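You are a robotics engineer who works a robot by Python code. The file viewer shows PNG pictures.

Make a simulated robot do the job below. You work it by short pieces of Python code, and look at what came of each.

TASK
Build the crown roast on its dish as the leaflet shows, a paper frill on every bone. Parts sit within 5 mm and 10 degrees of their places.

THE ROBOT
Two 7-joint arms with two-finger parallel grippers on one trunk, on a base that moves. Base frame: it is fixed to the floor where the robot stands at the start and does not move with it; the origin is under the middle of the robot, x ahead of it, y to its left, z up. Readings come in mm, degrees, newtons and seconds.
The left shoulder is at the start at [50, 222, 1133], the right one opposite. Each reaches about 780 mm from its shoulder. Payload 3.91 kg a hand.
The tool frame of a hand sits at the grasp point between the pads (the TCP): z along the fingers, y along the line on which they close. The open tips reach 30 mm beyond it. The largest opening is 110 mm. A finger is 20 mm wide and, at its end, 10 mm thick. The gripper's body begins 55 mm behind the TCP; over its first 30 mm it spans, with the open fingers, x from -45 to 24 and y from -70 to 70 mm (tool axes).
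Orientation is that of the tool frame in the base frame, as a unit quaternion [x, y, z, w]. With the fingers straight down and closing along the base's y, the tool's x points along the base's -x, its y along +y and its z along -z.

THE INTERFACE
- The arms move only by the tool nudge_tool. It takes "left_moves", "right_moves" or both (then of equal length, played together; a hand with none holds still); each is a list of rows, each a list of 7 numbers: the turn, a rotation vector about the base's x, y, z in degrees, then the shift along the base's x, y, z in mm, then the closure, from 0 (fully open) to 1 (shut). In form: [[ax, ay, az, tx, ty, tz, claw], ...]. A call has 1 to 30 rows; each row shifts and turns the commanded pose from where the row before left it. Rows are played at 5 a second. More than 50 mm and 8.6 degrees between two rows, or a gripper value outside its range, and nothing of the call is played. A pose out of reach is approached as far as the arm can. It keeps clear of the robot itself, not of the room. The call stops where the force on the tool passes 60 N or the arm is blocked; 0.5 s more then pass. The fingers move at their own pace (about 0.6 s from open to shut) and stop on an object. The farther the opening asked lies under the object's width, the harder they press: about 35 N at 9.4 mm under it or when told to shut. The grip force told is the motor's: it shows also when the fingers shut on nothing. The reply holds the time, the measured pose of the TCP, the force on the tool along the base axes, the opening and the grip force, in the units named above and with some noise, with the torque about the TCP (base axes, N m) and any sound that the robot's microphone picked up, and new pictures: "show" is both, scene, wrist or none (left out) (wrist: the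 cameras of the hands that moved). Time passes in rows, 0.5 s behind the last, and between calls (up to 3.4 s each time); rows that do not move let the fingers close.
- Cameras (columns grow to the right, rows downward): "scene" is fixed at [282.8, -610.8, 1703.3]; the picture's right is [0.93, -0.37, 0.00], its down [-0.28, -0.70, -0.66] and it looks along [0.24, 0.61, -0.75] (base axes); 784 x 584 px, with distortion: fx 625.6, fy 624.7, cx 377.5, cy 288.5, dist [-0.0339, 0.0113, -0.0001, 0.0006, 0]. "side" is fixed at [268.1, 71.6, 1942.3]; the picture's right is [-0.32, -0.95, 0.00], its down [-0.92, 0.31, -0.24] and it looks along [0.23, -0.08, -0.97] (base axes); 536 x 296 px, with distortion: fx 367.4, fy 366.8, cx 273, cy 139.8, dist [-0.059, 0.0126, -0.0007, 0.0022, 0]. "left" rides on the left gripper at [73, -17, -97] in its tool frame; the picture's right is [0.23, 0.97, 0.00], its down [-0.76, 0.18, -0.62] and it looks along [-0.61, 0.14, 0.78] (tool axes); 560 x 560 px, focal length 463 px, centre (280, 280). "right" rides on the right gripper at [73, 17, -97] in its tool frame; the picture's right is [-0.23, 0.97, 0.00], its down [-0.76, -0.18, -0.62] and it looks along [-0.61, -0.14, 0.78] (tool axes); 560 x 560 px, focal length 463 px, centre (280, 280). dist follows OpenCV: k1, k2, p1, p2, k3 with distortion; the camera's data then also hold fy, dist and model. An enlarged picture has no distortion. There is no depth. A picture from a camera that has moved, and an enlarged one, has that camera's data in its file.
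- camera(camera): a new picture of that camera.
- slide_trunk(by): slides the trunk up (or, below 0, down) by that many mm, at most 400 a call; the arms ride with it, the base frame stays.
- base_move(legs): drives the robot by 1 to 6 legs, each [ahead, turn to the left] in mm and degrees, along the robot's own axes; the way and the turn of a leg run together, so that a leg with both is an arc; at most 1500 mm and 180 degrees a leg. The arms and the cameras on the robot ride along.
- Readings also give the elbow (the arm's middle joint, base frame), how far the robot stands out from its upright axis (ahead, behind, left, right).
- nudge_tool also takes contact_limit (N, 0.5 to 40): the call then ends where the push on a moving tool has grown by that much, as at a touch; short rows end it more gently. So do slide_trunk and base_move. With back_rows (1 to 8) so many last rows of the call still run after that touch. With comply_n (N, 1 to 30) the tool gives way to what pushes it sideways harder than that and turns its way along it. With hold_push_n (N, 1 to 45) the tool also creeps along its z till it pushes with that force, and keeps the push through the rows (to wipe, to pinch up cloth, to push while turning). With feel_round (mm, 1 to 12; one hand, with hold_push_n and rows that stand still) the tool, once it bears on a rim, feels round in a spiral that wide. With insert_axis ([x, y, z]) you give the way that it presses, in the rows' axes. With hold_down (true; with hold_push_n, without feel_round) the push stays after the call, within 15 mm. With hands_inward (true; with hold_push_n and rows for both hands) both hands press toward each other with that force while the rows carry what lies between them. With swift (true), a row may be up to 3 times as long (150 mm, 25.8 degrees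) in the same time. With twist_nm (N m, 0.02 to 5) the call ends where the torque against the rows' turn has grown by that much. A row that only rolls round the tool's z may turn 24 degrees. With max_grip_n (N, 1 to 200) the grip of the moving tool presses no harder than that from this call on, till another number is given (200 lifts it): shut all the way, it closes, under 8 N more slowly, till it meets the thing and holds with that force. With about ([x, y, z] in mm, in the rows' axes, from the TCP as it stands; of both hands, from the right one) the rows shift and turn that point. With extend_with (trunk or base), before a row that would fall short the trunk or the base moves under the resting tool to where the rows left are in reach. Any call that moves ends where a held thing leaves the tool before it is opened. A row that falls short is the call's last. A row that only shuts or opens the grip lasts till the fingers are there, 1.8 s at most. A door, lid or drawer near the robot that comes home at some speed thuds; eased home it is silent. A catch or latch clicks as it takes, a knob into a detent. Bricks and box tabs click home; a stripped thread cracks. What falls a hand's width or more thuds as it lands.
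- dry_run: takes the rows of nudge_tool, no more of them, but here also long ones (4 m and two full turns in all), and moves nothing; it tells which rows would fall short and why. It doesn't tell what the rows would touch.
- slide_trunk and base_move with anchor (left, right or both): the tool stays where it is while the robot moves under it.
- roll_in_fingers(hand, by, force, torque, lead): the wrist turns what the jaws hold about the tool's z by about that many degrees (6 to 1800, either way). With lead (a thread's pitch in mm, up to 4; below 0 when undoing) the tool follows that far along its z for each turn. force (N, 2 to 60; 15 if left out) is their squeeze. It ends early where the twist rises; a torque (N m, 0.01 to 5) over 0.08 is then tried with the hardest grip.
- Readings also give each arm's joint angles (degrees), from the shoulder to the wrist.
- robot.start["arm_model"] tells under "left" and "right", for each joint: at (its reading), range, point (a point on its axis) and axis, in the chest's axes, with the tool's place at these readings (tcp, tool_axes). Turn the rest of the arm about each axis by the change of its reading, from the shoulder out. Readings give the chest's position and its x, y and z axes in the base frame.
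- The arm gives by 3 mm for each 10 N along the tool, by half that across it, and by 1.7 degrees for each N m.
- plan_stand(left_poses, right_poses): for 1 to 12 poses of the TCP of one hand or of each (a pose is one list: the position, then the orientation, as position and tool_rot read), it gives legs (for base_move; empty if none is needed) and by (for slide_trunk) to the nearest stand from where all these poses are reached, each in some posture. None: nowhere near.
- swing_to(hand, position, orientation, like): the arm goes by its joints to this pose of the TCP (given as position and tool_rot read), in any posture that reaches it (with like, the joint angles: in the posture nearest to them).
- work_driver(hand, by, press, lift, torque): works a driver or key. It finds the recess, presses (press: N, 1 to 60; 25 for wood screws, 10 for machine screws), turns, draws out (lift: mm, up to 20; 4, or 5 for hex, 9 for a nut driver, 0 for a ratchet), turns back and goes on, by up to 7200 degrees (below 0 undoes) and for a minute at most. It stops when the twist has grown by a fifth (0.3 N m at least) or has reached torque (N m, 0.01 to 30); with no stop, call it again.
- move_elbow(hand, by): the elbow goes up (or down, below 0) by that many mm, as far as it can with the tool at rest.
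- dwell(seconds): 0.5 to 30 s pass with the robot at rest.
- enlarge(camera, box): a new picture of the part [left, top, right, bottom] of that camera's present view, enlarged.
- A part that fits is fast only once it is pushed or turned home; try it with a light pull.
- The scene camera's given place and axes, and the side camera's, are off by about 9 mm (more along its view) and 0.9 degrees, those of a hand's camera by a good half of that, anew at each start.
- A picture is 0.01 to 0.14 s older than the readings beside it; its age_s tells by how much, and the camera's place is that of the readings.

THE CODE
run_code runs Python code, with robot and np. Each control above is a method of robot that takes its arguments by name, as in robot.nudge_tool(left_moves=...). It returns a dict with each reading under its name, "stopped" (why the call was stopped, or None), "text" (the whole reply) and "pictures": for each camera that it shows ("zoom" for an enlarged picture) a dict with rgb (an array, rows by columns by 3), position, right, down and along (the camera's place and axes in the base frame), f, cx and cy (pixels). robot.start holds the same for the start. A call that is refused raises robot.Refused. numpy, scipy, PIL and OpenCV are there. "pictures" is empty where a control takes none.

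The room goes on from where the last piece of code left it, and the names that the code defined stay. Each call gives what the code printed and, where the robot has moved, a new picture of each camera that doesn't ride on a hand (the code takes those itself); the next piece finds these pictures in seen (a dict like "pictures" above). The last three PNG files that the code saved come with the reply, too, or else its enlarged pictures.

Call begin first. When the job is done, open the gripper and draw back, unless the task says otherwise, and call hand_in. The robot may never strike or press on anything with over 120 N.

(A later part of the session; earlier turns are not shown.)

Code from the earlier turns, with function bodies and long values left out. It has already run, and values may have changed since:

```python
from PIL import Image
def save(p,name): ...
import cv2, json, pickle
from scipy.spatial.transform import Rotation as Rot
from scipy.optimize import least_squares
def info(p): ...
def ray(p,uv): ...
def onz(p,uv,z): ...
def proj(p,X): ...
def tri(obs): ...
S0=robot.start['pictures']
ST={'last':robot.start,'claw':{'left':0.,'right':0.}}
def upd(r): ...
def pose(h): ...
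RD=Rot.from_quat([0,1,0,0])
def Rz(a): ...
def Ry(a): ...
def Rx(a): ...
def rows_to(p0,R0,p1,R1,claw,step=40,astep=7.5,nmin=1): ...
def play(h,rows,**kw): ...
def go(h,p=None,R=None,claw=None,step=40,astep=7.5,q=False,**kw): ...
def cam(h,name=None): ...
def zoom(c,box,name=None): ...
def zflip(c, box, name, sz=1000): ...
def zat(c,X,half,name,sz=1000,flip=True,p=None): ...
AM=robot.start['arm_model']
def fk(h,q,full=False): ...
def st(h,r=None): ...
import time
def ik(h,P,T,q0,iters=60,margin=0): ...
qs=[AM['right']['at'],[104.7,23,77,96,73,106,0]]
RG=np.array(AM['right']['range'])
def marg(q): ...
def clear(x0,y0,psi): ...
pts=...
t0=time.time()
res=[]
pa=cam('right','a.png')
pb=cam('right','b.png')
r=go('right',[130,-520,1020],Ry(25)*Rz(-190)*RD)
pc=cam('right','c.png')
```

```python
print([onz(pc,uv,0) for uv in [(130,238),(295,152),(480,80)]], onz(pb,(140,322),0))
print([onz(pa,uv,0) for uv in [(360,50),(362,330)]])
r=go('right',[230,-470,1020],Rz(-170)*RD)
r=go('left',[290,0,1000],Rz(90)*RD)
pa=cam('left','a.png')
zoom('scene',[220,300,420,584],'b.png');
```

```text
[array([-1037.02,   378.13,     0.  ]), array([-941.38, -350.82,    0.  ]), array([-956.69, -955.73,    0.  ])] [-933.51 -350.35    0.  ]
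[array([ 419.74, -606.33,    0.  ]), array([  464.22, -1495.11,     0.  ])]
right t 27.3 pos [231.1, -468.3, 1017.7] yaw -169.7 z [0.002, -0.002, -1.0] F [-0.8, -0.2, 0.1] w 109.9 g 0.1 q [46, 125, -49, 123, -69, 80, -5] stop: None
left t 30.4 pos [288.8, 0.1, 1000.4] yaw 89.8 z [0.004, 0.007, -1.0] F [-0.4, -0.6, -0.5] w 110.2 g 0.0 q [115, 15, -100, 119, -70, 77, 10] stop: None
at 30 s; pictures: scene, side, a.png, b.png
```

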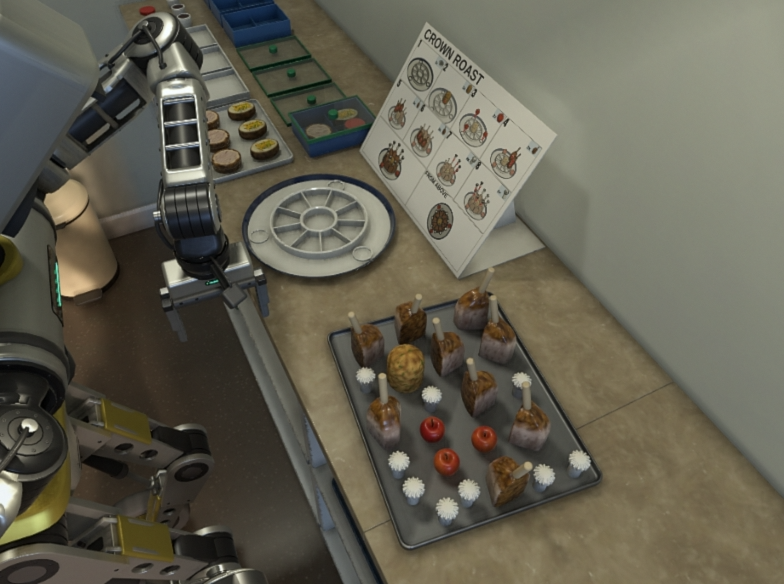

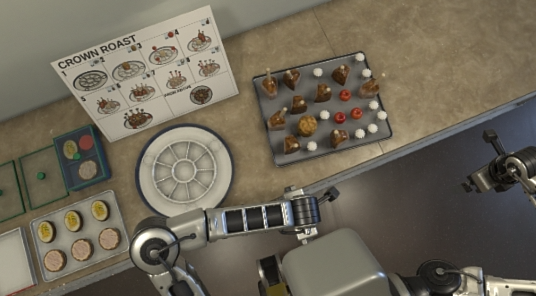

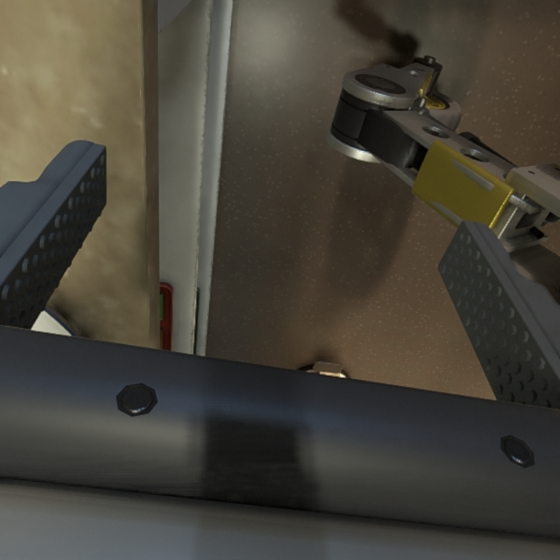

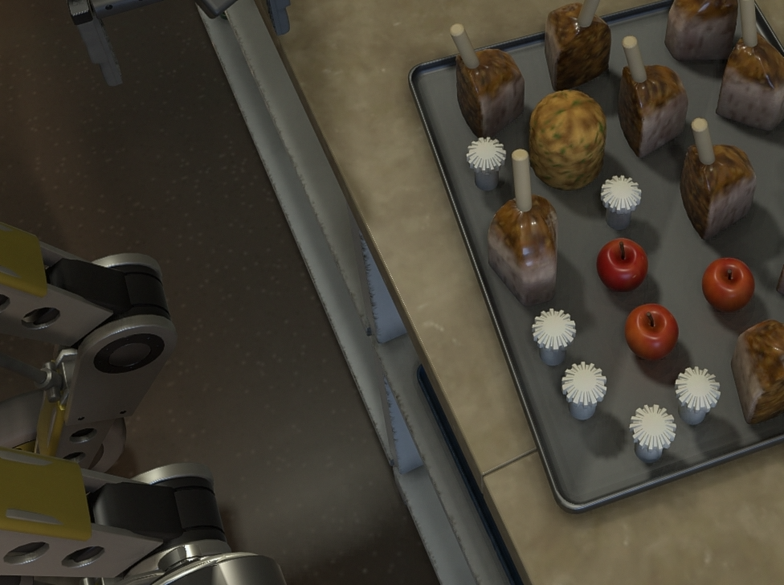

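```python
QL=[110,40,-95,90,-80,85,0]
def margin_at(P,psi,dz,x0=15,y0=-75,tilts=((0,0),)):
    Pc=Rz(-psi).apply(np.array(P)-[x0,y0,1133+dz]);ms=[]
    for a,b in tilts:
        T=(Rz(-psi)*Rx(a)*Ry(b)*RD).as_matrix()
        q,e=ik('left',Pc,T,QL,25);ms.append(marg(q) if e<1 else -e)
    return int(min(ms))
psis=list(range(0,-101,-10));print(psis)
tl=((15,0),(-15,0),(0,15),(0,-15))
for dz in (0,70):
    print('dz',dz)
    for P,t in [((683,-353,905),0),((700,-60,970),0),((700,-60,1100),0),((440,-330,905),0),((460,-50,970),0),((460,-50,1100),0),((600,290,1010),1),((510,365,1010),1),((510,170,1010),1),((410,260,1010),1),((410,260,1100),0),((570,340,1100),0),((390,260,900),0),((570,370,905),0)]:
        print(P,[margin_at(P,psi,dz,tilts=tl if t else ((0,0),)) for psi in psis])
```

```text
[0, -10, -20, -30, -40, -50, -60, -70, -80, -90, -100]
dz 0
(683, -353, 905) [-251, -163, -118, -82, -46, -15, 21, 31, 32, 32, 31]
(700, -60, 970) [-68, -37, -1, 24, 24, 22, 19, 19, 21, 8, -16]
(700, -60, 1100) [-81, -50, -21, 10, 9, 4, -17, -21, 8, 9, 0]
(440, -330, 905) [-120, -53, 13, 29, 34, 33, 32, 29, 21, 15, 12]
(460, -50, 970) [29, 29, 27, 23, 15, 8, 2, 0, -55, -159, -292]
(460, -50, 1100) [19, 18, 16, 12, 5, -13, -9, 7, -13, -113, -319]
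(600, 290, 1010) [-17, 6, 4, 0, -5, 6, 1, -42, -108, -234, -667]
(510, 365, 1010) [7, 4, -2, 0, 8, -10, -65, -136, -293, -602, -173]
(510, 170, 1010) [11, 10, 6, 1, 4, 5, -48, -146, -248, -372, -573]
(410, 260, 1010) [8, 3, 1, 8, -24, -111, -218, -327, -370, -20, -1]
(410, 260, 1100) [6, -4, -27, 6, 3, -49, -156, -534, -29, -7, -246]
(570, 340, 1100) [10, 7, 0, -35, 0, 8, 5, -14, -79, -398, -66]
(390, 260, 900) [28, 21, 16, 13, -2, -84, -266, -425, -504, -651, 8]
(570, 370, 905) [31, 31, 32, 32, 30, 16, 5, -34, -55, -51, -684]
dz 70
(683, -353, 905) [-259, -172, -127, -91, -55, -21, 12, 34, 43, 43, 34]
(700, -60, 970) [-70, -39, -2, 31, 32, 32, 33, 33, 22, 8, -24]
(700, -60, 1100) [-72, -38, -6, 18, 17, 13, 8, 8, 14, 9, -6]
(440, -330, 905) [-141, -81, 11, 28, 39, 39, 40, 32, 25, 19, 16]
(460, -50, 970) [34, 34, 33, 23, 15, 8, 3, 0, -37, -115, -256]
(460, -50, 1100) [25, 24, 22, 18, 13, 8, 6, 3, -23, -135, -249]
(600, 290, 1010) [-14, 13, 13, 12, 12, 12, -10, -97, -149, -150, -423]
(510, 365, 1010) [14, 13, 12, 13, 8, -44, -113, -194, -224, -416, -343]
(510, 170, 1010) [18, 17, 16, 14, 14, 3, -99, -201, -295, -434, -476]
(410, 260, 1010) [16, 14, 9, 7, -58, -184, -289, -361, -476, -642, 0]
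(410, 260, 1100) [14, 9, 7, 13, 2, -60, -178, -298, -546, 0, 4]
(570, 340, 1100) [17, 15, 10, 6, 10, 14, 4, -30, -94, -400, -29]
(390, 260, 900) [32, 25, 20, 17, 8, 0, -14, -45, -132, -569, -646]
(570, 370, 905) [26, 41, 44, 41, 33, 18, 7, -12, -244, -63, -233]
at 30 s; pictures: none, as the robot has not moved
```

```python
r=go('left',[330,230,1080],Rz(90)*RD)
r=upd(robot.slide_trunk(by=80));st('left')
r=upd(robot.base_move(legs=[[0,-79],[76,0],[0,29]]));print(r['text'])
```

```text
left t 32.4 pos [329.0, 228.5, 1079.7] yaw 90.5 z [0.003, -0.008, -1.0] F [0.1, 0.5, 0.4] w 110.2 g 0.1 q [124, 62, -98, 124, -65, 98, -26] stop: None
left t 33.9 pos [328.7, 228.2, 1158.7] yaw 90.3 z [0.004, -0.004, -1.0] F [0.5, -0.4, 0.7] w 110.2 g 0.0 q [123, 62, -98, 124, -65, 98, -26] stop: None
time_s: 40.0
left_position: [396.1, -189.8, 1159.8]
left_tool_rot: [-0.334, 0.943, -0.002, -0.001]
left_force: [-0.1, -0.4, -0.9]
left_torque: [-0.01, -0.01, -0.01]
left_gripper_width: 110.2
left_grasp_force: 0.1
left_joint angles: [122.8, 61.6, -97.8, 124.3, -65.2, 98.3, -25.9]
left_elbow: [501.4, 74.2, 1297.8]
right_position: [-208.4, -547.6, 1098.6]
right_tool_rot: [0.936, -0.352, 0.001, 0.0]
right_force: [-1.3, 0.1, -0.3]
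right_torque: [0.01, -0.01, 0.0]
right_gripper_width: 109.9
right_grasp_force: 0.1
right_joint angles: [46.6, 124.4, -49.1, 123.0, -69.1, 80.0, -5.0]
right_elbow: [-391.2, -330.8, 1329.0]
trunk travel left (down, up): [-456.0, 26.0]
robot x, y, heading: [14.0, -75.9, -51.4]
stands out: [398.0, 293.0, 537.0, 541.0]
chest position: [13.5, -75.1, 1213.4]
chest axes: [[0.6228, -0.7824, 0.0], [0.7824, 0.6228, -0.0001], [0.0001, 0.0, 1.0]]
at 40 s; pictures: scene, side
```

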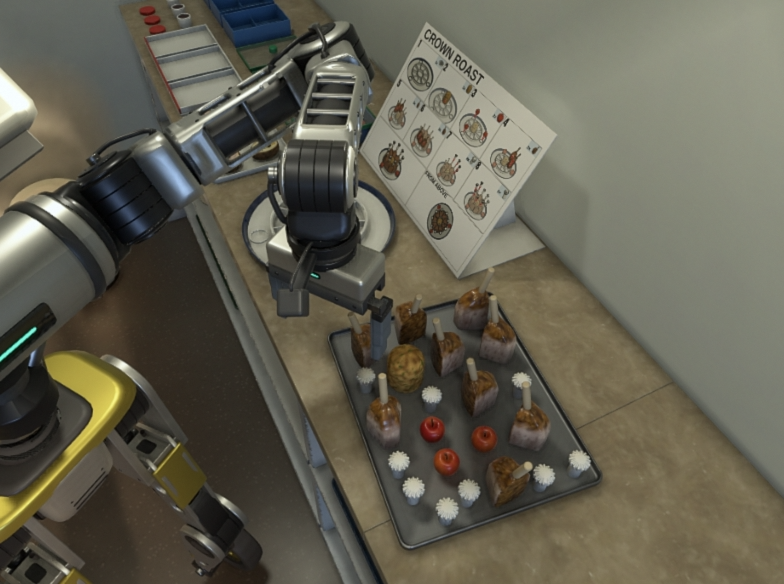

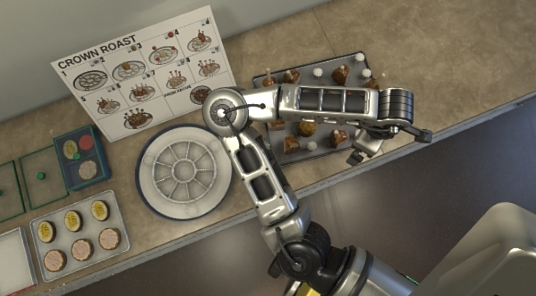

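```python
def yaw_of(R):
    m=R.as_matrix(); return np.degrees(np.arctan2(-m[0,1],m[1,1]))
def Rt(yaw,pitch=0,roll=0):
    # pitch>0: fingers lean toward the camera's looking direction
    return Rz(yaw)*Ry(-pitch)*Rx(roll)*RD
def goy(h,p,yaw,pitch=0,roll=0,claw=None,step=40,astep=7.5,q=False,R=None,**kw):
    # turns by the way that joint 7 allows
    p0,R0=pose(h); R1=R if R is not None else Rt(yaw,pitch,roll)
    if p is None: p=p0
    p=np.array(p,float)
    if claw is None: claw=ST['claw'][h]
    y0=yaw_of(R0);y1=yaw_of(R1)
    L=ST['last'];qj=L[h+'_joint angles'];sg=1 if h=='left' else -1
    sh=np.array(L['chest position'])+np.array(L['chest axes'])@np.array([50,222*sg,0])
    az=lambda P:np.degrees(np.arctan2(P[1]-sh[1],P[0]-sh[0]))
    daz=(az(p)-az(p0)+180)%360-180
    dy=(y1-y0+180)%360-180
    dy=min([dy,dy+360,dy-360],key=lambda d:max(abs(qj[6]+sg*(d-daz)),160)*10+abs(d)*0.001)
    T0=Rz(-y0)*R0;T1=Rz(-y1)*R1;rv=(T1*T0.inv()).as_rotvec()
    n=int(max(1,np.ceil(np.linalg.norm(p-p0)/step),np.ceil(np.hypot(dy,np.degrees(np.linalg.norm(rv)))/astep)))
    rows=[];Rp=R0
    for i in range(1,n+1):
        s=i/n;Ri=Rz(y0+dy*s)*Rot.from_rotvec(rv*s)*T0
        rows.append(list(map(float,np.degrees((Ri*Rp.inv()).as_rotvec())))+list(map(float,(p-p0)/n))+[float(claw)]);Rp=Ri
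    r=play(h,rows,**kw)
    if not q or r['stopped'] or 'out of reach' in r['text']: st(h,r)
    return r
def snap(h='left',wait=True):
    if wait: upd(robot.dwell(seconds=0.5))
    p=cam(h); L=ST['last']; p['tcp']=np.array(L[h+'_position']);p['quat']=np.array(L[h+'_tool_rot']);p['w']=L[h+'_gripper_width'];p['head']=L['robot x, y, heading'];return p
def sheet(ims,name,cols=3,sz=None):
    ims=[np.asarray(i['rgb'] if isinstance(i,dict) else i) for i in ims]
    if sz: ims=[cv2.resize(i,(sz,int(round(sz*i.shape[0]/i.shape[1]))),interpolation=cv2.INTER_CUBIC if sz>i.shape[1] else cv2.INTER_AREA) for i in ims]
    H=max(i.shape[0] for i in ims);W=max(i.shape[1] for i in ims);rows=(len(ims)+cols-1)//cols
    o=np.zeros((rows*H,min(cols,len(ims))*W,3),np.uint8)
    for k,i in enumerate(ims): o[k//cols*H:k//cols*H+i.shape[0],k%cols*W:k%cols*W+i.shape[1]]=i
    Image.fromarray(o).save(name)
V=[]
for P,y,pi_,ro in [((500,-200,1120),0,0,0),((480,-290,1060),0,0,0),((500,-110,1070),-10,0,0),((560,-90,1100),-60,0,0),((590,-150,1080),-95,0,0),((500,-280,1090),45,0,0),((570,-280,1090),90,0,0),((570,-180,1080),90,-10,0),((640,-250,1090),135,0,0),((650,-170,1100),180,0,0),((620,-260,1050),180,-10,0),((630,-110,1090),215,0,0)]:
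    r=goy('left',P,y,pi_,ro);V.append(snap())
sheet(V,'a.png',4,420)
```

```text
left t 41.8 pos [500.3, -200.0, 1118.4] yaw 0.0 z [0.002, 0.002, -1.0] F [0.3, 0.5, -0.1] w 110.2 g 0.1 q [112, 66, -98, 109, -78, 98, -85] stop: None
left t 43.4 pos [479.6, -290.2, 1060.3] yaw 0.2 z [0.0, 0.0, -1.0] F [-0.5, 0.3, 0.6] w 110.2 g 0.0 q [104, 49, -102, 99, -81, 87, -80] stop: None
left t 45.3 pos [499.0, -109.7, 1069.5] yaw -10.0 z [-0.0, -0.002, -1.0] F [-0.6, -0.4, -1.0] w 110.2 g 0.1 q [109, 86, -99, 123, -84, 97, -101] stop: None
left t 47.8 pos [563.1, -89.5, 1103.0] yaw -60.2 z [-0.002, -0.003, -1.0] F [0.2, -1.1, -0.6] w 110.2 g 0.1 q [108, 86, -94, 110, -84, 103, -164] stop: None
left t 58.0 pos [588.3, -151.3, 1080.5] yaw -95.0 z [0.005, 0.01, -1.0] F [-0.5, 0.2, -0.8] w 110.2 g 0.1 q [110, 73, -104, 99, -84, 95, 161] stop: None
left t 65.0 pos [501.1, -280.8, 1087.5] yaw 45.0 z [0.004, 0.006, -1.0] F [0.5, 0.0, 0.2] w 110.2 g 0.1 q [104, 51, -97, 96, -81, 94, -38] stop: None
left t 67.1 pos [570.7, -280.3, 1089.9] yaw 90.0 z [-0.001, -0.001, -1.0] F [0.2, 0.1, 0.1] w 110.2 g 0.1 q [104, 50, -99, 82, -81, 93, -8] stop: None
left t 68.6 pos [567.4, -180.5, 1080.9] yaw 89.9 z [0.003, -0.177, -0.984] F [-0.7, 0.5, 0.2] w 110.2 g 0.1 q [105, 76, -97, 104, -83, 86, -10] stop: None
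left t 71.0 pos [641.7, -250.2, 1089.6] yaw 135.1 z [0.003, -0.003, -1.0] F [0.1, 0.0, -1.1] w 110.2 g 0.0 q [102, 52, -99, 68, -83, 94, 23] stop: None
left t 73.2 pos [649.3, -169.5, 1101.1] yaw 179.9 z [0.002, -0.002, -1.0] F [-0.7, 0.8, -0.1] w 110.2 g 0.0 q [108, 65, -102, 79, -84, 97, 64] stop: None
left t 74.7 pos [620.0, -259.9, 1049.6] yaw -179.8 z [0.173, 0.0, -0.985] F [0.6, -0.5, 0.9] w 110.2 g 0.0 q [103, 54, -105, 83, -92, 84, 80] stop: None
left t 76.6 pos [630.5, -107.4, 1087.9] yaw -145.3 z [-0.007, 0.002, -1.0] F [-0.2, -0.2, 0.3] w 110.2 g 0.0 q [109, 78, -101, 92, -86, 98, 100] stop: None
at 77 s; pictures: scene, side, a.png
```

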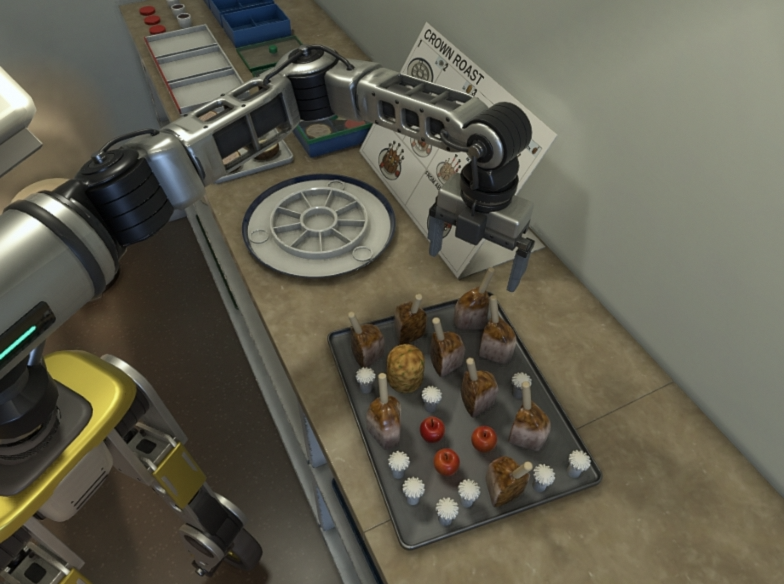

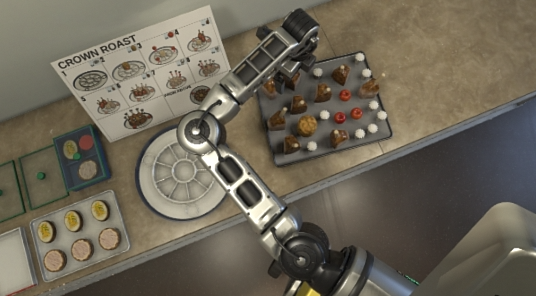

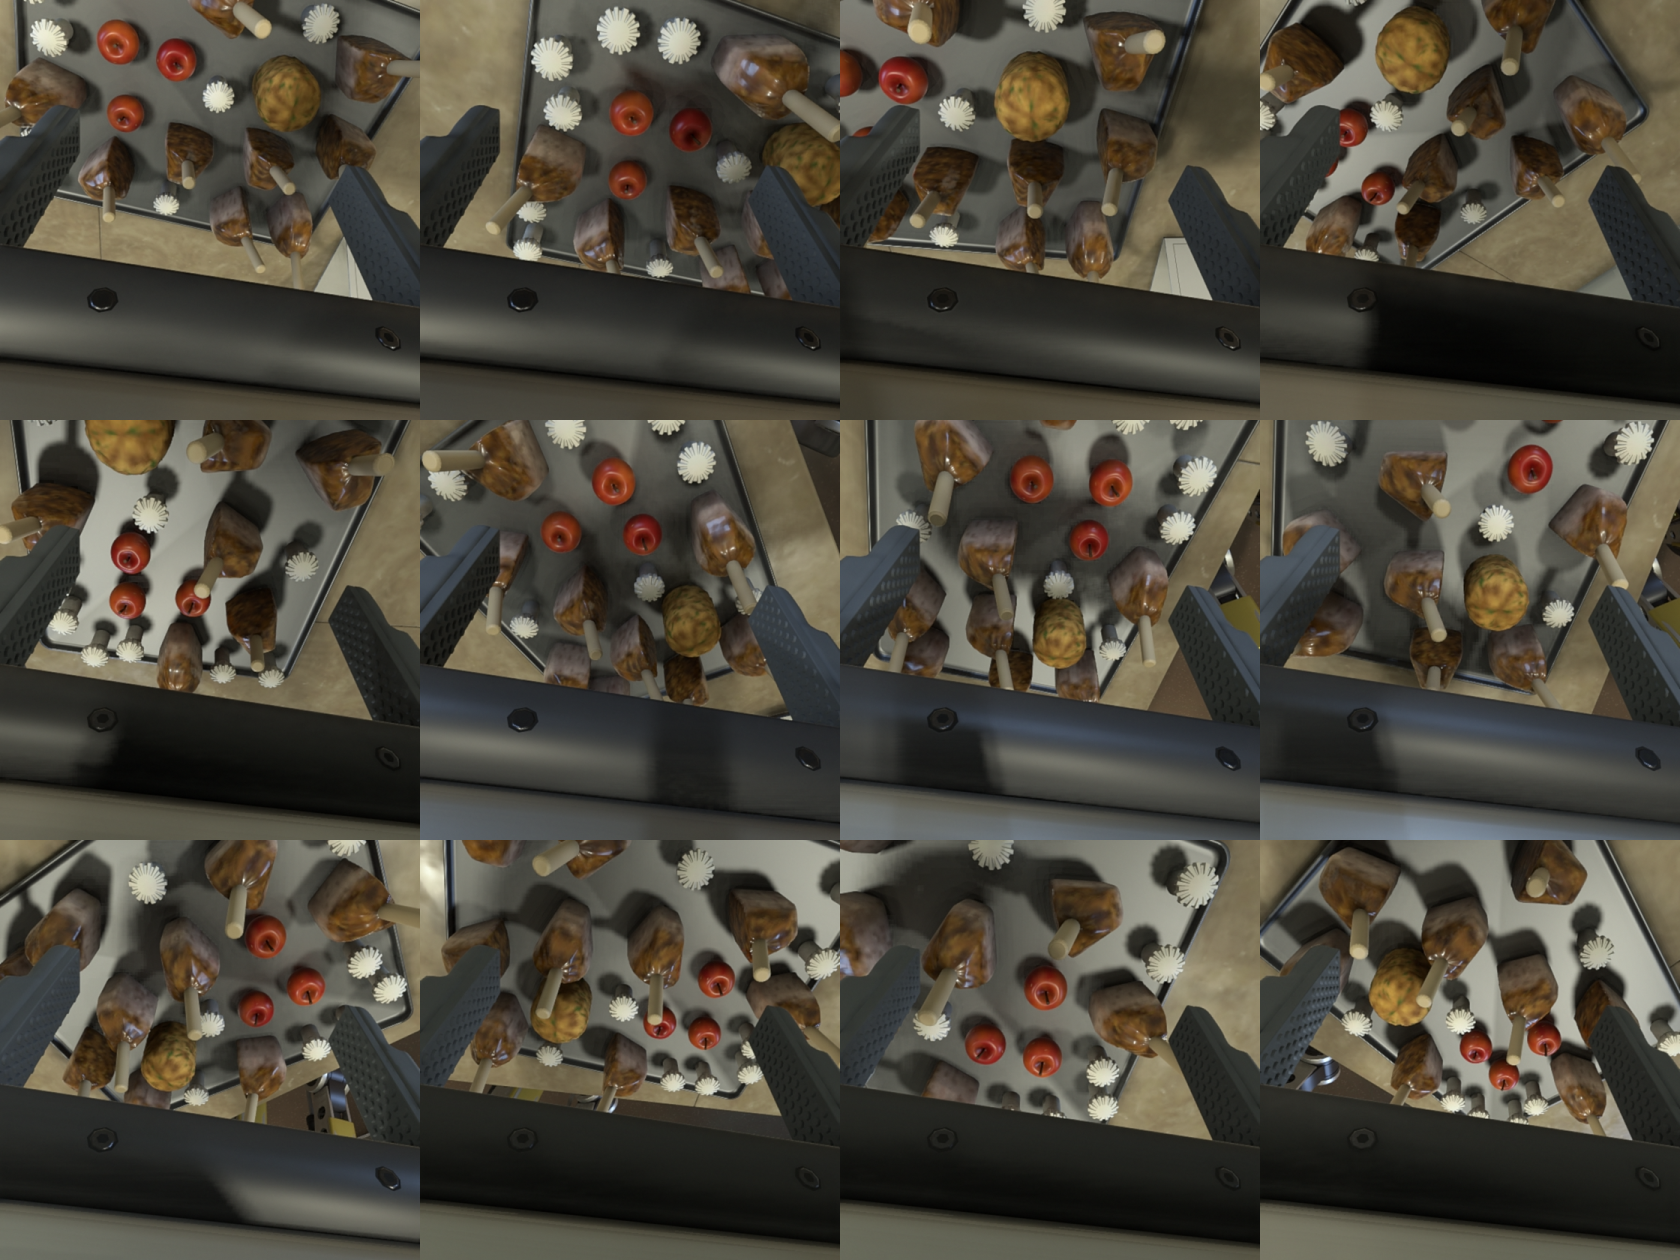

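```python
from scipy import ndimage as ndi
sc0=seen['scene']
fr_uv=[(366,375),(431,394),(398,461),(413,487),(447,508),(468,489),(544,475),(579,460),(521,380)]
ap_uv=[(432,429),(446,462),(484,438)]
F0=[onz(S0['scene'],uv,897) for uv in fr_uv];A0=[onz(S0['scene'],uv,880) for uv in ap_uv]
def Rcam(p): return np.array([p['right'],p['down'],p['along']]).T
# nominal mount
Ms=[];ts=[]
for p in V:
    R=Rot.from_quat(p['quat']).as_matrix();Ms.append(R.T@Rcam(p));ts.append(R.T@(p['position']-p['tcp']))
Mn=Rot.from_matrix(np.array(Ms)).mean().as_matrix();tn=np.mean(ts,0);print(Mn.round(4).tolist(),tn,np.std(ts,0))
def blobs(p,kind):
    im=p['rgb'].astype(float);r,g,b=im[...,0],im[...,1],im[...,2]
    if kind=='f':
        m=(im.min(2)>150)&(r-b<45)&(r-b>-5); m=ndi.binary_closing(m,iterations=2); m=ndi.binary_fill_holes(m)
    else:
        m=(r>1.9*g)&(r>2*b)&(r>50); m=ndi.binary_fill_holes(ndi.binary_opening(m,iterations=1))
    lab,n=ndi.label(m);out=[]
    for i in range(1,n+1):
        ys,xs=np.nonzero(lab==i)
        if len(xs)<250 or len(xs)>6000 or xs.min()==0 or ys.min()==0 or xs.max()==559: continue
        hull=cv2.convexHull(np.stack([xs,ys],1).astype(np.int32));M=cv2.moments(hull)
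        out.append((M['m10']/M['m00'],M['m01']/M['m00'],np.sqrt(M['m00']/np.pi),len(xs)/M['m00'],hull))
    return out
obs=[];ims=[]
for k,p in enumerate(V):
    im=p['rgb'].copy()
    for kind,Xs,off in (('f',F0,0),('a',A0,9)):
        bl=blobs(p,kind)
        for j,X in enumerate(Xs):
            uv=proj(p,X)[0];dep=(X-p['position'])@p['along']
            c=[b for b in bl if np.hypot(b[0]-uv[0],b[1]-uv[1])<36]
            if c:
                b=min(c,key=lambda b:np.hypot(b[0]-uv[0],b[1]-uv[1]));obs.append((k,j+off,b[0],b[1],b[2]*dep/p['f'],b[3]))
                cv2.polylines(im,[b[4]],True,(0,255,0),1);cv2.putText(im,'%d %.1f'%(j+off,b[2]*dep/p['f']),(int(b[0])-20,int(b[1])),0,0.55,(0,0,255),2)
    ims.append(im[:400])
sheet(ims,'a.png',3)
```

```text
[[0.2276, -0.7617, -0.6066], [0.9737, 0.1785, 0.1413], [0.0007, -0.6228, 0.7824]] [ 73.27 -17.2  -97.8 ] [0.62 0.82 0.89]
at 77 s; pictures: a.png
```

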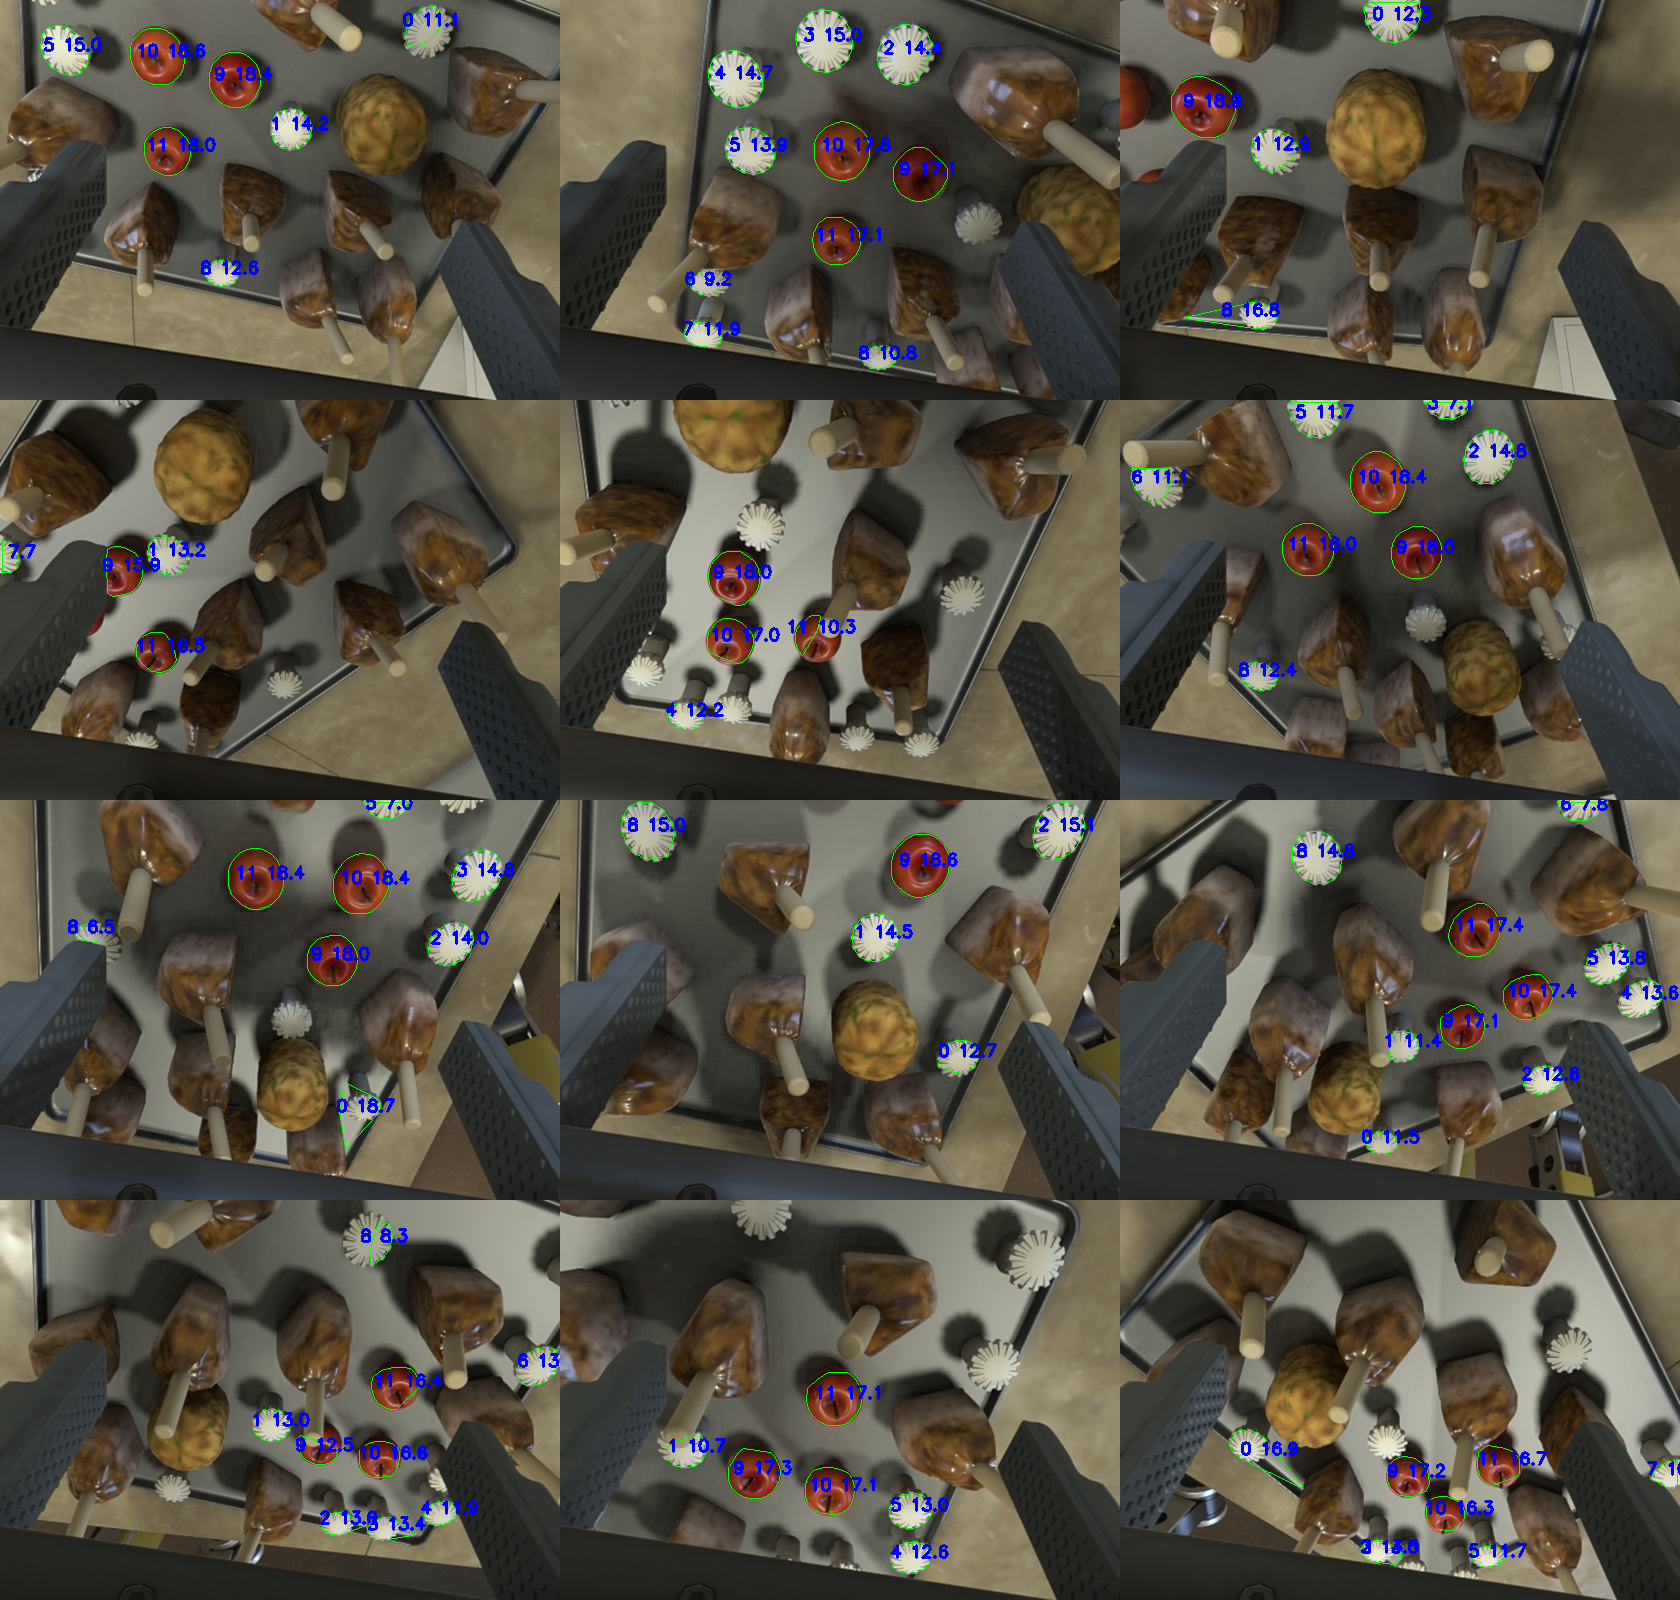

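```python
for i in range(4):
    p=snap();R=Rot.from_quat(p['quat']).as_matrix();print(p['tcp'],p['position'],R.T@(p['position']-p['tcp']),np.degrees(Rot.from_matrix(Mn.T@R.T@Rcam(p)).as_rotvec()))
print()
for p in V:
    R=Rot.from_quat(p['quat']).as_matrix();print(p['tcp'],R.T@(p['position']-p['tcp']),R@(R.T@(p['position']-p['tcp'])-tn),np.degrees(Rot.from_matrix(Mn.T@R.T@Rcam(p)).as_rotvec()))
GM=np.zeros((560,560),np.uint8)
cv2.fillPoly(GM,[np.array([[0,0],[559,0],[559,380],[530,270],[470,212],[430,262],[478,390],[40,322],[114,205],[112,135],[65,132],[0,175]])],255)
sift=cv2.SIFT_create(contrastThreshold=0.015)
clahe=cv2.createCLAHE(2.0,(4,4))
def feats(p):
    g=clahe.apply(cv2.cvtColor(p['rgb'],cv2.COLOR_RGB2GRAY))
    k,d=sift.detectAndCompute(g,GM);d=np.sqrt(d/d.sum(1,keepdims=True))
    return np.array([x.pt for x in k])-0.25,d
FT=[feats(p) for p in V];print([len(f[0]) for f in FT])
```

```text
[ 630.6 -107.9 1087.9] [ 680.7  -52.5 1186.6] [ 72.67 -17.12 -98.73] [-0.02  0.06  0.12]
[ 630.5 -107.9 1087.9] [ 680.7  -52.5 1186.5] [ 72.75 -17.06 -98.63] [-0.02  0.06  0.12]
[ 630.6 -107.9 1087.9] [ 680.7  -52.5 1186.5] [ 72.67 -17.12 -98.63] [-0.02  0.06  0.12]
[ 630.6 -107.9 1087.9] [ 680.7  -52.5 1186.6] [ 72.67 -17.12 -98.73] [-0.02  0.07  0.12]

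[ 500.2 -200.1 1118.5] [ 72.8  -17.5  -98.68] [ 0.46 -0.3   0.88] [ 0.08  0.08 -0.06]
[ 479.2 -290.  1060.3] [ 72.39 -16.59 -97.32] [ 0.87  0.6  -0.48] [-0.08  0.05 -0.13]
[ 499.5 -109.3 1069.4] [ 73.88 -16.9  -98.67] [-0.55  0.4   0.87] [-0.07 -0.13  0.1 ]
[ 563.1  -89.4 1103. ] [ 72.77 -17.82 -96.97] [-0.29 -0.75 -0.83] [ 0.13  0.13 -0.05]
[ 588.3 -151.1 1080.6] [ 72.48 -18.47 -96.65] [-1.33 -0.66 -1.17] [-0.25 -0.03  0.02]
[ 501.  -280.6 1087.9] [ 73.09 -16.9  -99.87] [-0.1   0.33  2.07] [-0.02 -0.01  0.06]
[ 570.4 -280.4 1089.9] [ 73.26 -15.71 -97.7 ] [-1.49  0.02 -0.1 ] [0.22 0.01 0.13]
[ 567.4 -180.8 1081. ] [ 72.76 -17.03 -96.87] [-0.17  0.34 -1.01] [-0.07 -0.02 -0.03]
[ 641.7 -250.4 1089.5] [ 74.03 -17.24 -97.6 ] [ 0.57 -0.51 -0.2 ] [ 0.02 -0.    0.07]
[ 649.4 -169.4 1100.8] [ 73.53 -16.09 -97.35] [ 0.26 -1.11 -0.45] [-0.02  0.01 -0.09]
[ 620.9 -261.2 1050.5] [ 74.1  -17.62 -97.66] [ 0.84  0.42 -0.  ] [ 0.05 -0.11 -0.07]
[ 630.6 -107.9 1087.9] [ 74.13 -18.53 -98.29] [-0.05  1.59  0.5 ] [0.02 0.03 0.05]
[1628, 1453, 1339, 1439, 1268, 1478, 1401, 1343, 1465, 1389, 1142, 1333]
at 79 s; pictures: scene, side
```

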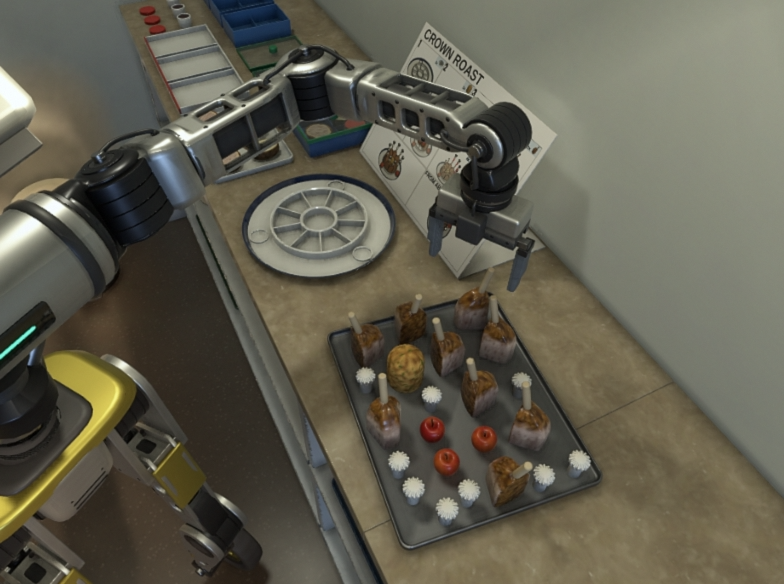

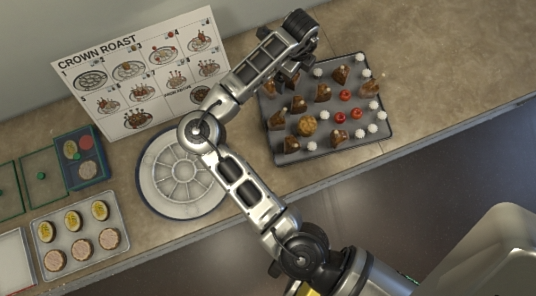

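```python
from scipy.sparse import lil_matrix
def rays(p,uv):
    d=np.c_[(uv[:,0]-p['cx'])/p['f'],(uv[:,1]-p['cy'])/p['f'],np.ones(len(uv))]@Rcam(p).T
    return d/np.linalg.norm(d,axis=1,keepdims=True)
def pairtri(o1,d1,o2,d2):
    b=o2-o1;c=(d1*d2).sum(1);den=1-c*c+1e-12
    s=(d1@b-c*(d2@b))/den;t=(c*(d1@b)-d2@b)/den
    P1=o1+d1*s[:,None];P2=o2+d2*t[:,None];return (P1+P2)/2,np.linalg.norm(P1-P2,axis=1)
def tracks_of(V,FT,gap=8,zr=(845,1140)):
    par={}
    def find(a):
        while par.setdefault(a,a)!=a:a=par[a]
        return a
    for i in range(len(V)):
        for j in range(i+1,len(V)):
            S=FT[i][1]@FT[j][1].T;D=np.sqrt(np.maximum(2-2*S,0))
            a=D.argmin(1);srt=np.partition(D,1,axis=1);ok=(srt[:,0]<0.8*srt[:,1])&(D.argmin(0)[a]==np.arange(len(a)))
            ii=np.nonzero(ok)[0];jj=a[ii]
            if not len(ii):continue
            X,g=pairtri(V[i]['position'],rays(V[i],FT[i][0][ii]),V[j]['position'],rays(V[j],FT[j][0][jj]))
            for u,w in zip(*[z[(g<gap)&(X[:,2]>zr[0])&(X[:,2]<zr[1])] for z in (ii,jj)]): par[find((i,u))]=find((j,w))
    G={}
    for a in list(par):G.setdefault(find(a),[]).append(a)
    return [[(k,FT[k][0][u]) for k,u in g] for g in G.values() if len({k for k,u in g})==len(g)]
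TR=tracks_of(V,FT);print(len(TR),np.bincount([len(t) for t in TR]))
def BA(V,TR,src='tcp',sp=0.7,sr=0.1,x0=None):
    n=len(V);vi=np.array([k for t in TR for k,_ in t]);pi=np.array([j for j,t in enumerate(TR) for _ in t]);uv=np.array([u for t in TR for _,u in t])
    if src=='tcp':
        Rt_=np.array([Rot.from_quat(p['quat']).as_matrix() for p in V]);Pt=np.array([p['tcp'] for p in V])
    else:
        Rt_=np.array([Rcam(p)@Mn.T for p in V]);Pt=np.array([p['position']-R@tn for p,R in zip(V,Rt_)])
    def cams(x):
        dv=x[7:7+6*n].reshape(n,6)
        R=Rot.from_rotvec(np.radians(dv[:,:3])).as_matrix()@Rt_
        return R@Mn@Rot.from_rotvec(np.radians(x[:3])).as_matrix(),Pt+dv[:,3:]+R@(tn+x[3:6]),dv
    def rp(x):
        Rc,C,dv=cams(x);f=463.1+x[6]
        d=np.einsum('nij,nj->ni',Rc[vi],np.c_[(uv-279.5)/f,np.ones(len(uv))]);d/=np.linalg.norm(d,axis=1,keepdims=True)
        M=np.eye(3)-d[:,:,None]*d[:,None,:];A=np.zeros((len(TR),3,3));b=np.zeros((len(TR),3))
        np.add.at(A,pi,M);np.add.at(b,pi,np.einsum('nij,nj->ni',M,C[vi]));X=np.linalg.solve(A+1e-9*np.eye(3),b[...,None])[...,0]
        c=np.einsum('nji,nj->ni',Rc[vi],X[pi]-C[vi]);return f*c[:,:2]/c[:,2:]+279.5-uv,X,dv
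    def res(x):
        e,X,dv=rp(x);e=e/0.5;nn=np.linalg.norm(e,axis=1,keepdims=True)+1e-9;e=e*np.sqrt(np.log1p(nn**2))/nn
        return np.r_[e.ravel(),dv[:,:3].ravel()/sr,dv[:,3:].ravel()/sp,x[:3]/1,x[3:6]/6,x[6]/0.5]
    s=least_squares(res,np.zeros(7+6*n) if x0 is None else x0,max_nfev=60)
    e,X,dv=rp(s.x);sd=np.sqrt(np.diag(np.linalg.inv(s.jac.T@s.jac)))
    print(src,'x',s.x[:7],'sd',sd[:7],'med err',np.median(np.linalg.norm(e,axis=1)),'dv std',dv.std(0));return s.x,X,e,pi,dv
xa,X,e,pi,dv=BA(V,TR,'tcp');print(dv)
xb,X,e,pi,dv=BA(V,TR,'pic');print(dv)
```

```text
691 [  0   0 562  86  30   9   4]
tcp x [ 0.42 -0.09  0.39 -1.98 -2.22 -1.72  0.03] sd [0.06 0.14 0.18 0.7  0.62 3.44 0.46] med err 0.2088290254668396 dv std [0.06 0.04 0.06 0.43 0.54 0.58]
[[-0.02 -0.05  0.06  0.15  0.27  0.58]
 [ 0.02 -0.04  0.11  0.13  0.85 -0.05]
 [ 0.03 -0.04 -0.05  0.11  0.37  0.64]
 [ 0.14  0.06  0.07 -0.07 -0.53 -0.84]
 [-0.09 -0.    0.   -0.29 -1.04 -0.8 ]
 [ 0.02  0.02 -0.07 -0.38 -0.89  1.  ]
 [-0.07  0.04 -0.   -0.73  0.31  0.2 ]
 [-0.03 -0.07  0.05 -0.07 -0.04 -0.47]
 [-0.02 -0.02 -0.07  0.81 -0.06 -0.8 ]
 [ 0.04  0.01  0.03  0.77  0.04  0.2 ]
 [ 0.06 -0.01 -0.07 -0.08  0.39  0.18]
 [-0.05  0.03 -0.04 -0.36  0.35  0.14]]
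pic x [ 0.42  0.01  0.26 -2.16 -2.63 -1.14  0.16] sd [0.06 0.14 0.18 0.7  0.62 3.45 0.45] med err 0.2137563248475657 dv std [0.05 0.04 0.05 0.47 0.66 0.46]
[[ 0.01 -0.05 -0.01 -0.03  0.19  0.34]
 [ 0.01  0.03  0.03 -0.52  0.18  0.39]
 [ 0.05  0.04  0.06  0.13  0.3  -0.  ]
 [ 0.04 -0.01 -0.05 -0.03 -0.23 -0.05]
 [ 0.03 -0.05  0.06  0.85  0.34 -0.49]
 [-0.09  0.02 -0.03 -0.29 -1.09 -0.71]
 [ 0.07 -0.02  0.06  0.53  0.98  0.71]
 [-0.07 -0.06  0.02 -0.15 -0.61  0.23]
 [ 0.04 -0.   -0.02  0.22  0.47 -0.72]
 [ 0.04  0.01 -0.05  0.58  0.92  0.53]
 [-0.01  0.04 -0.07 -0.75 -0.39  0.18]
 [-0.09  0.05  0.   -0.55 -1.06 -0.41]]
at 79 s; pictures: none, as the robot has not moved
```

```python
CAL={'M':Mn@Rot.from_rotvec(np.radians((xa[:3]+xb[:3])/2)).as_matrix(),'t':tn+(xa[3:6]+xb[3:6])/2}
def toolpose(p):
    Ra=Rot.from_quat(p['quat']);Rb=Rot.from_matrix(Rcam(p)@Mn.T)
    R=Rot.concatenate([Ra,Rb]).mean().as_matrix()
    return (p['tcp']+p['position']-Rb.apply(tn))/2,R
def mk(p,P,R):
    Rc=R@CAL['M']
    return dict(rgb=p['rgb'],position=P+R@CAL['t'],right=Rc[:,0],down=Rc[:,1],along=Rc[:,2],f=p['f'],cx=p['cx']-0.5,cy=p['cy']-0.5,P=P,R=R,raw=p)
def cp(p): return mk(p,*toolpose(p))
def tp(p): return mk(p.get('raw',p),np.zeros(3),np.eye(3))
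def zoomc(c,X=None,half=70,uv=None):
    # enlarged left picture, calibrated like c
    u,v=proj(c,X)[0] if uv is None else uv
    u=np.clip(u,half,560-half);v=np.clip(v,half,560-half)
    z=zoom('left',[round(u-half),round(v-half),round(u-half)+2*half,round(v-half)+2*half]);return mk(z,c['P'],c['R'])
def show(c,pts=None,lines=None,scale=1,col=(0,255,0),lab=False):
    im=cv2.resize(np.ascontiguousarray(c['rgb']),None,fx=scale,fy=scale,interpolation=cv2.INTER_CUBIC)
    S=lambda X:np.round(((proj(c,X)+0.5)*scale-0.5)*16).astype(np.int32)
    if pts is not None and len(pts):
        for i,u in enumerate(S(pts)):
            cv2.circle(im,(int(u[0]),int(u[1])),32,col,-1,cv2.LINE_AA,4)
            if lab: cv2.putText(im,str(i),(int(u[0]//16)+4,int(u[1]//16)),0,0.6,col,2)
    for l in lines or []: cv2.polylines(im,[S(l)],False,col,1,cv2.LINE_AA,4)
    return im
goy('left',[560,-380,1060],-20)
FG=[];ims=[]
for cl in (0.3,0.6,0.85,1.0):
    play('left',[[0]*6+[cl]]*3);p=snap();c=tp(p);w=p['w'];print(w)
    z=zoomc(c,[0,0,20],half=120 if cl<0.7 else 70);z['w']=w;FG.append(z)
    ims.append(show(z,lines=[np.array([[10,s*w/2,0],[10,s*w/2,30],[-10,s*w/2,30],[-10,s*w/2,0]]) for s in (1,-1)],scale=1.4))
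sheet(ims,'a.png',2);print(info(z['raw']))
```

```text
left t 86.5 pos [560.6, -380.3, 1061.0] yaw -20.3 z [-0.003, 0.005, -1.0] F [-1.2, 0.0, -0.5] w 110.2 g 0.1 q [96, 30, -96, 58, -84, 91, -121] stop: None
76.9
44.2
16.8
0.1
{'position': array([ 485.8, -370.4, 1158.3]), 'right': array([0.12, 0.99, 0.  ]), 'down': array([ 0.78, -0.1 ,  0.62]), 'along': array([ 0.61, -0.08, -0.79]), 'f': 1852.2, 'cx': 244.0, 'cy': 488.0, 'age_s': 0.024, 'rgb': (560, 560, 3)}
at 92 s; pictures: scene, side, a.png
```

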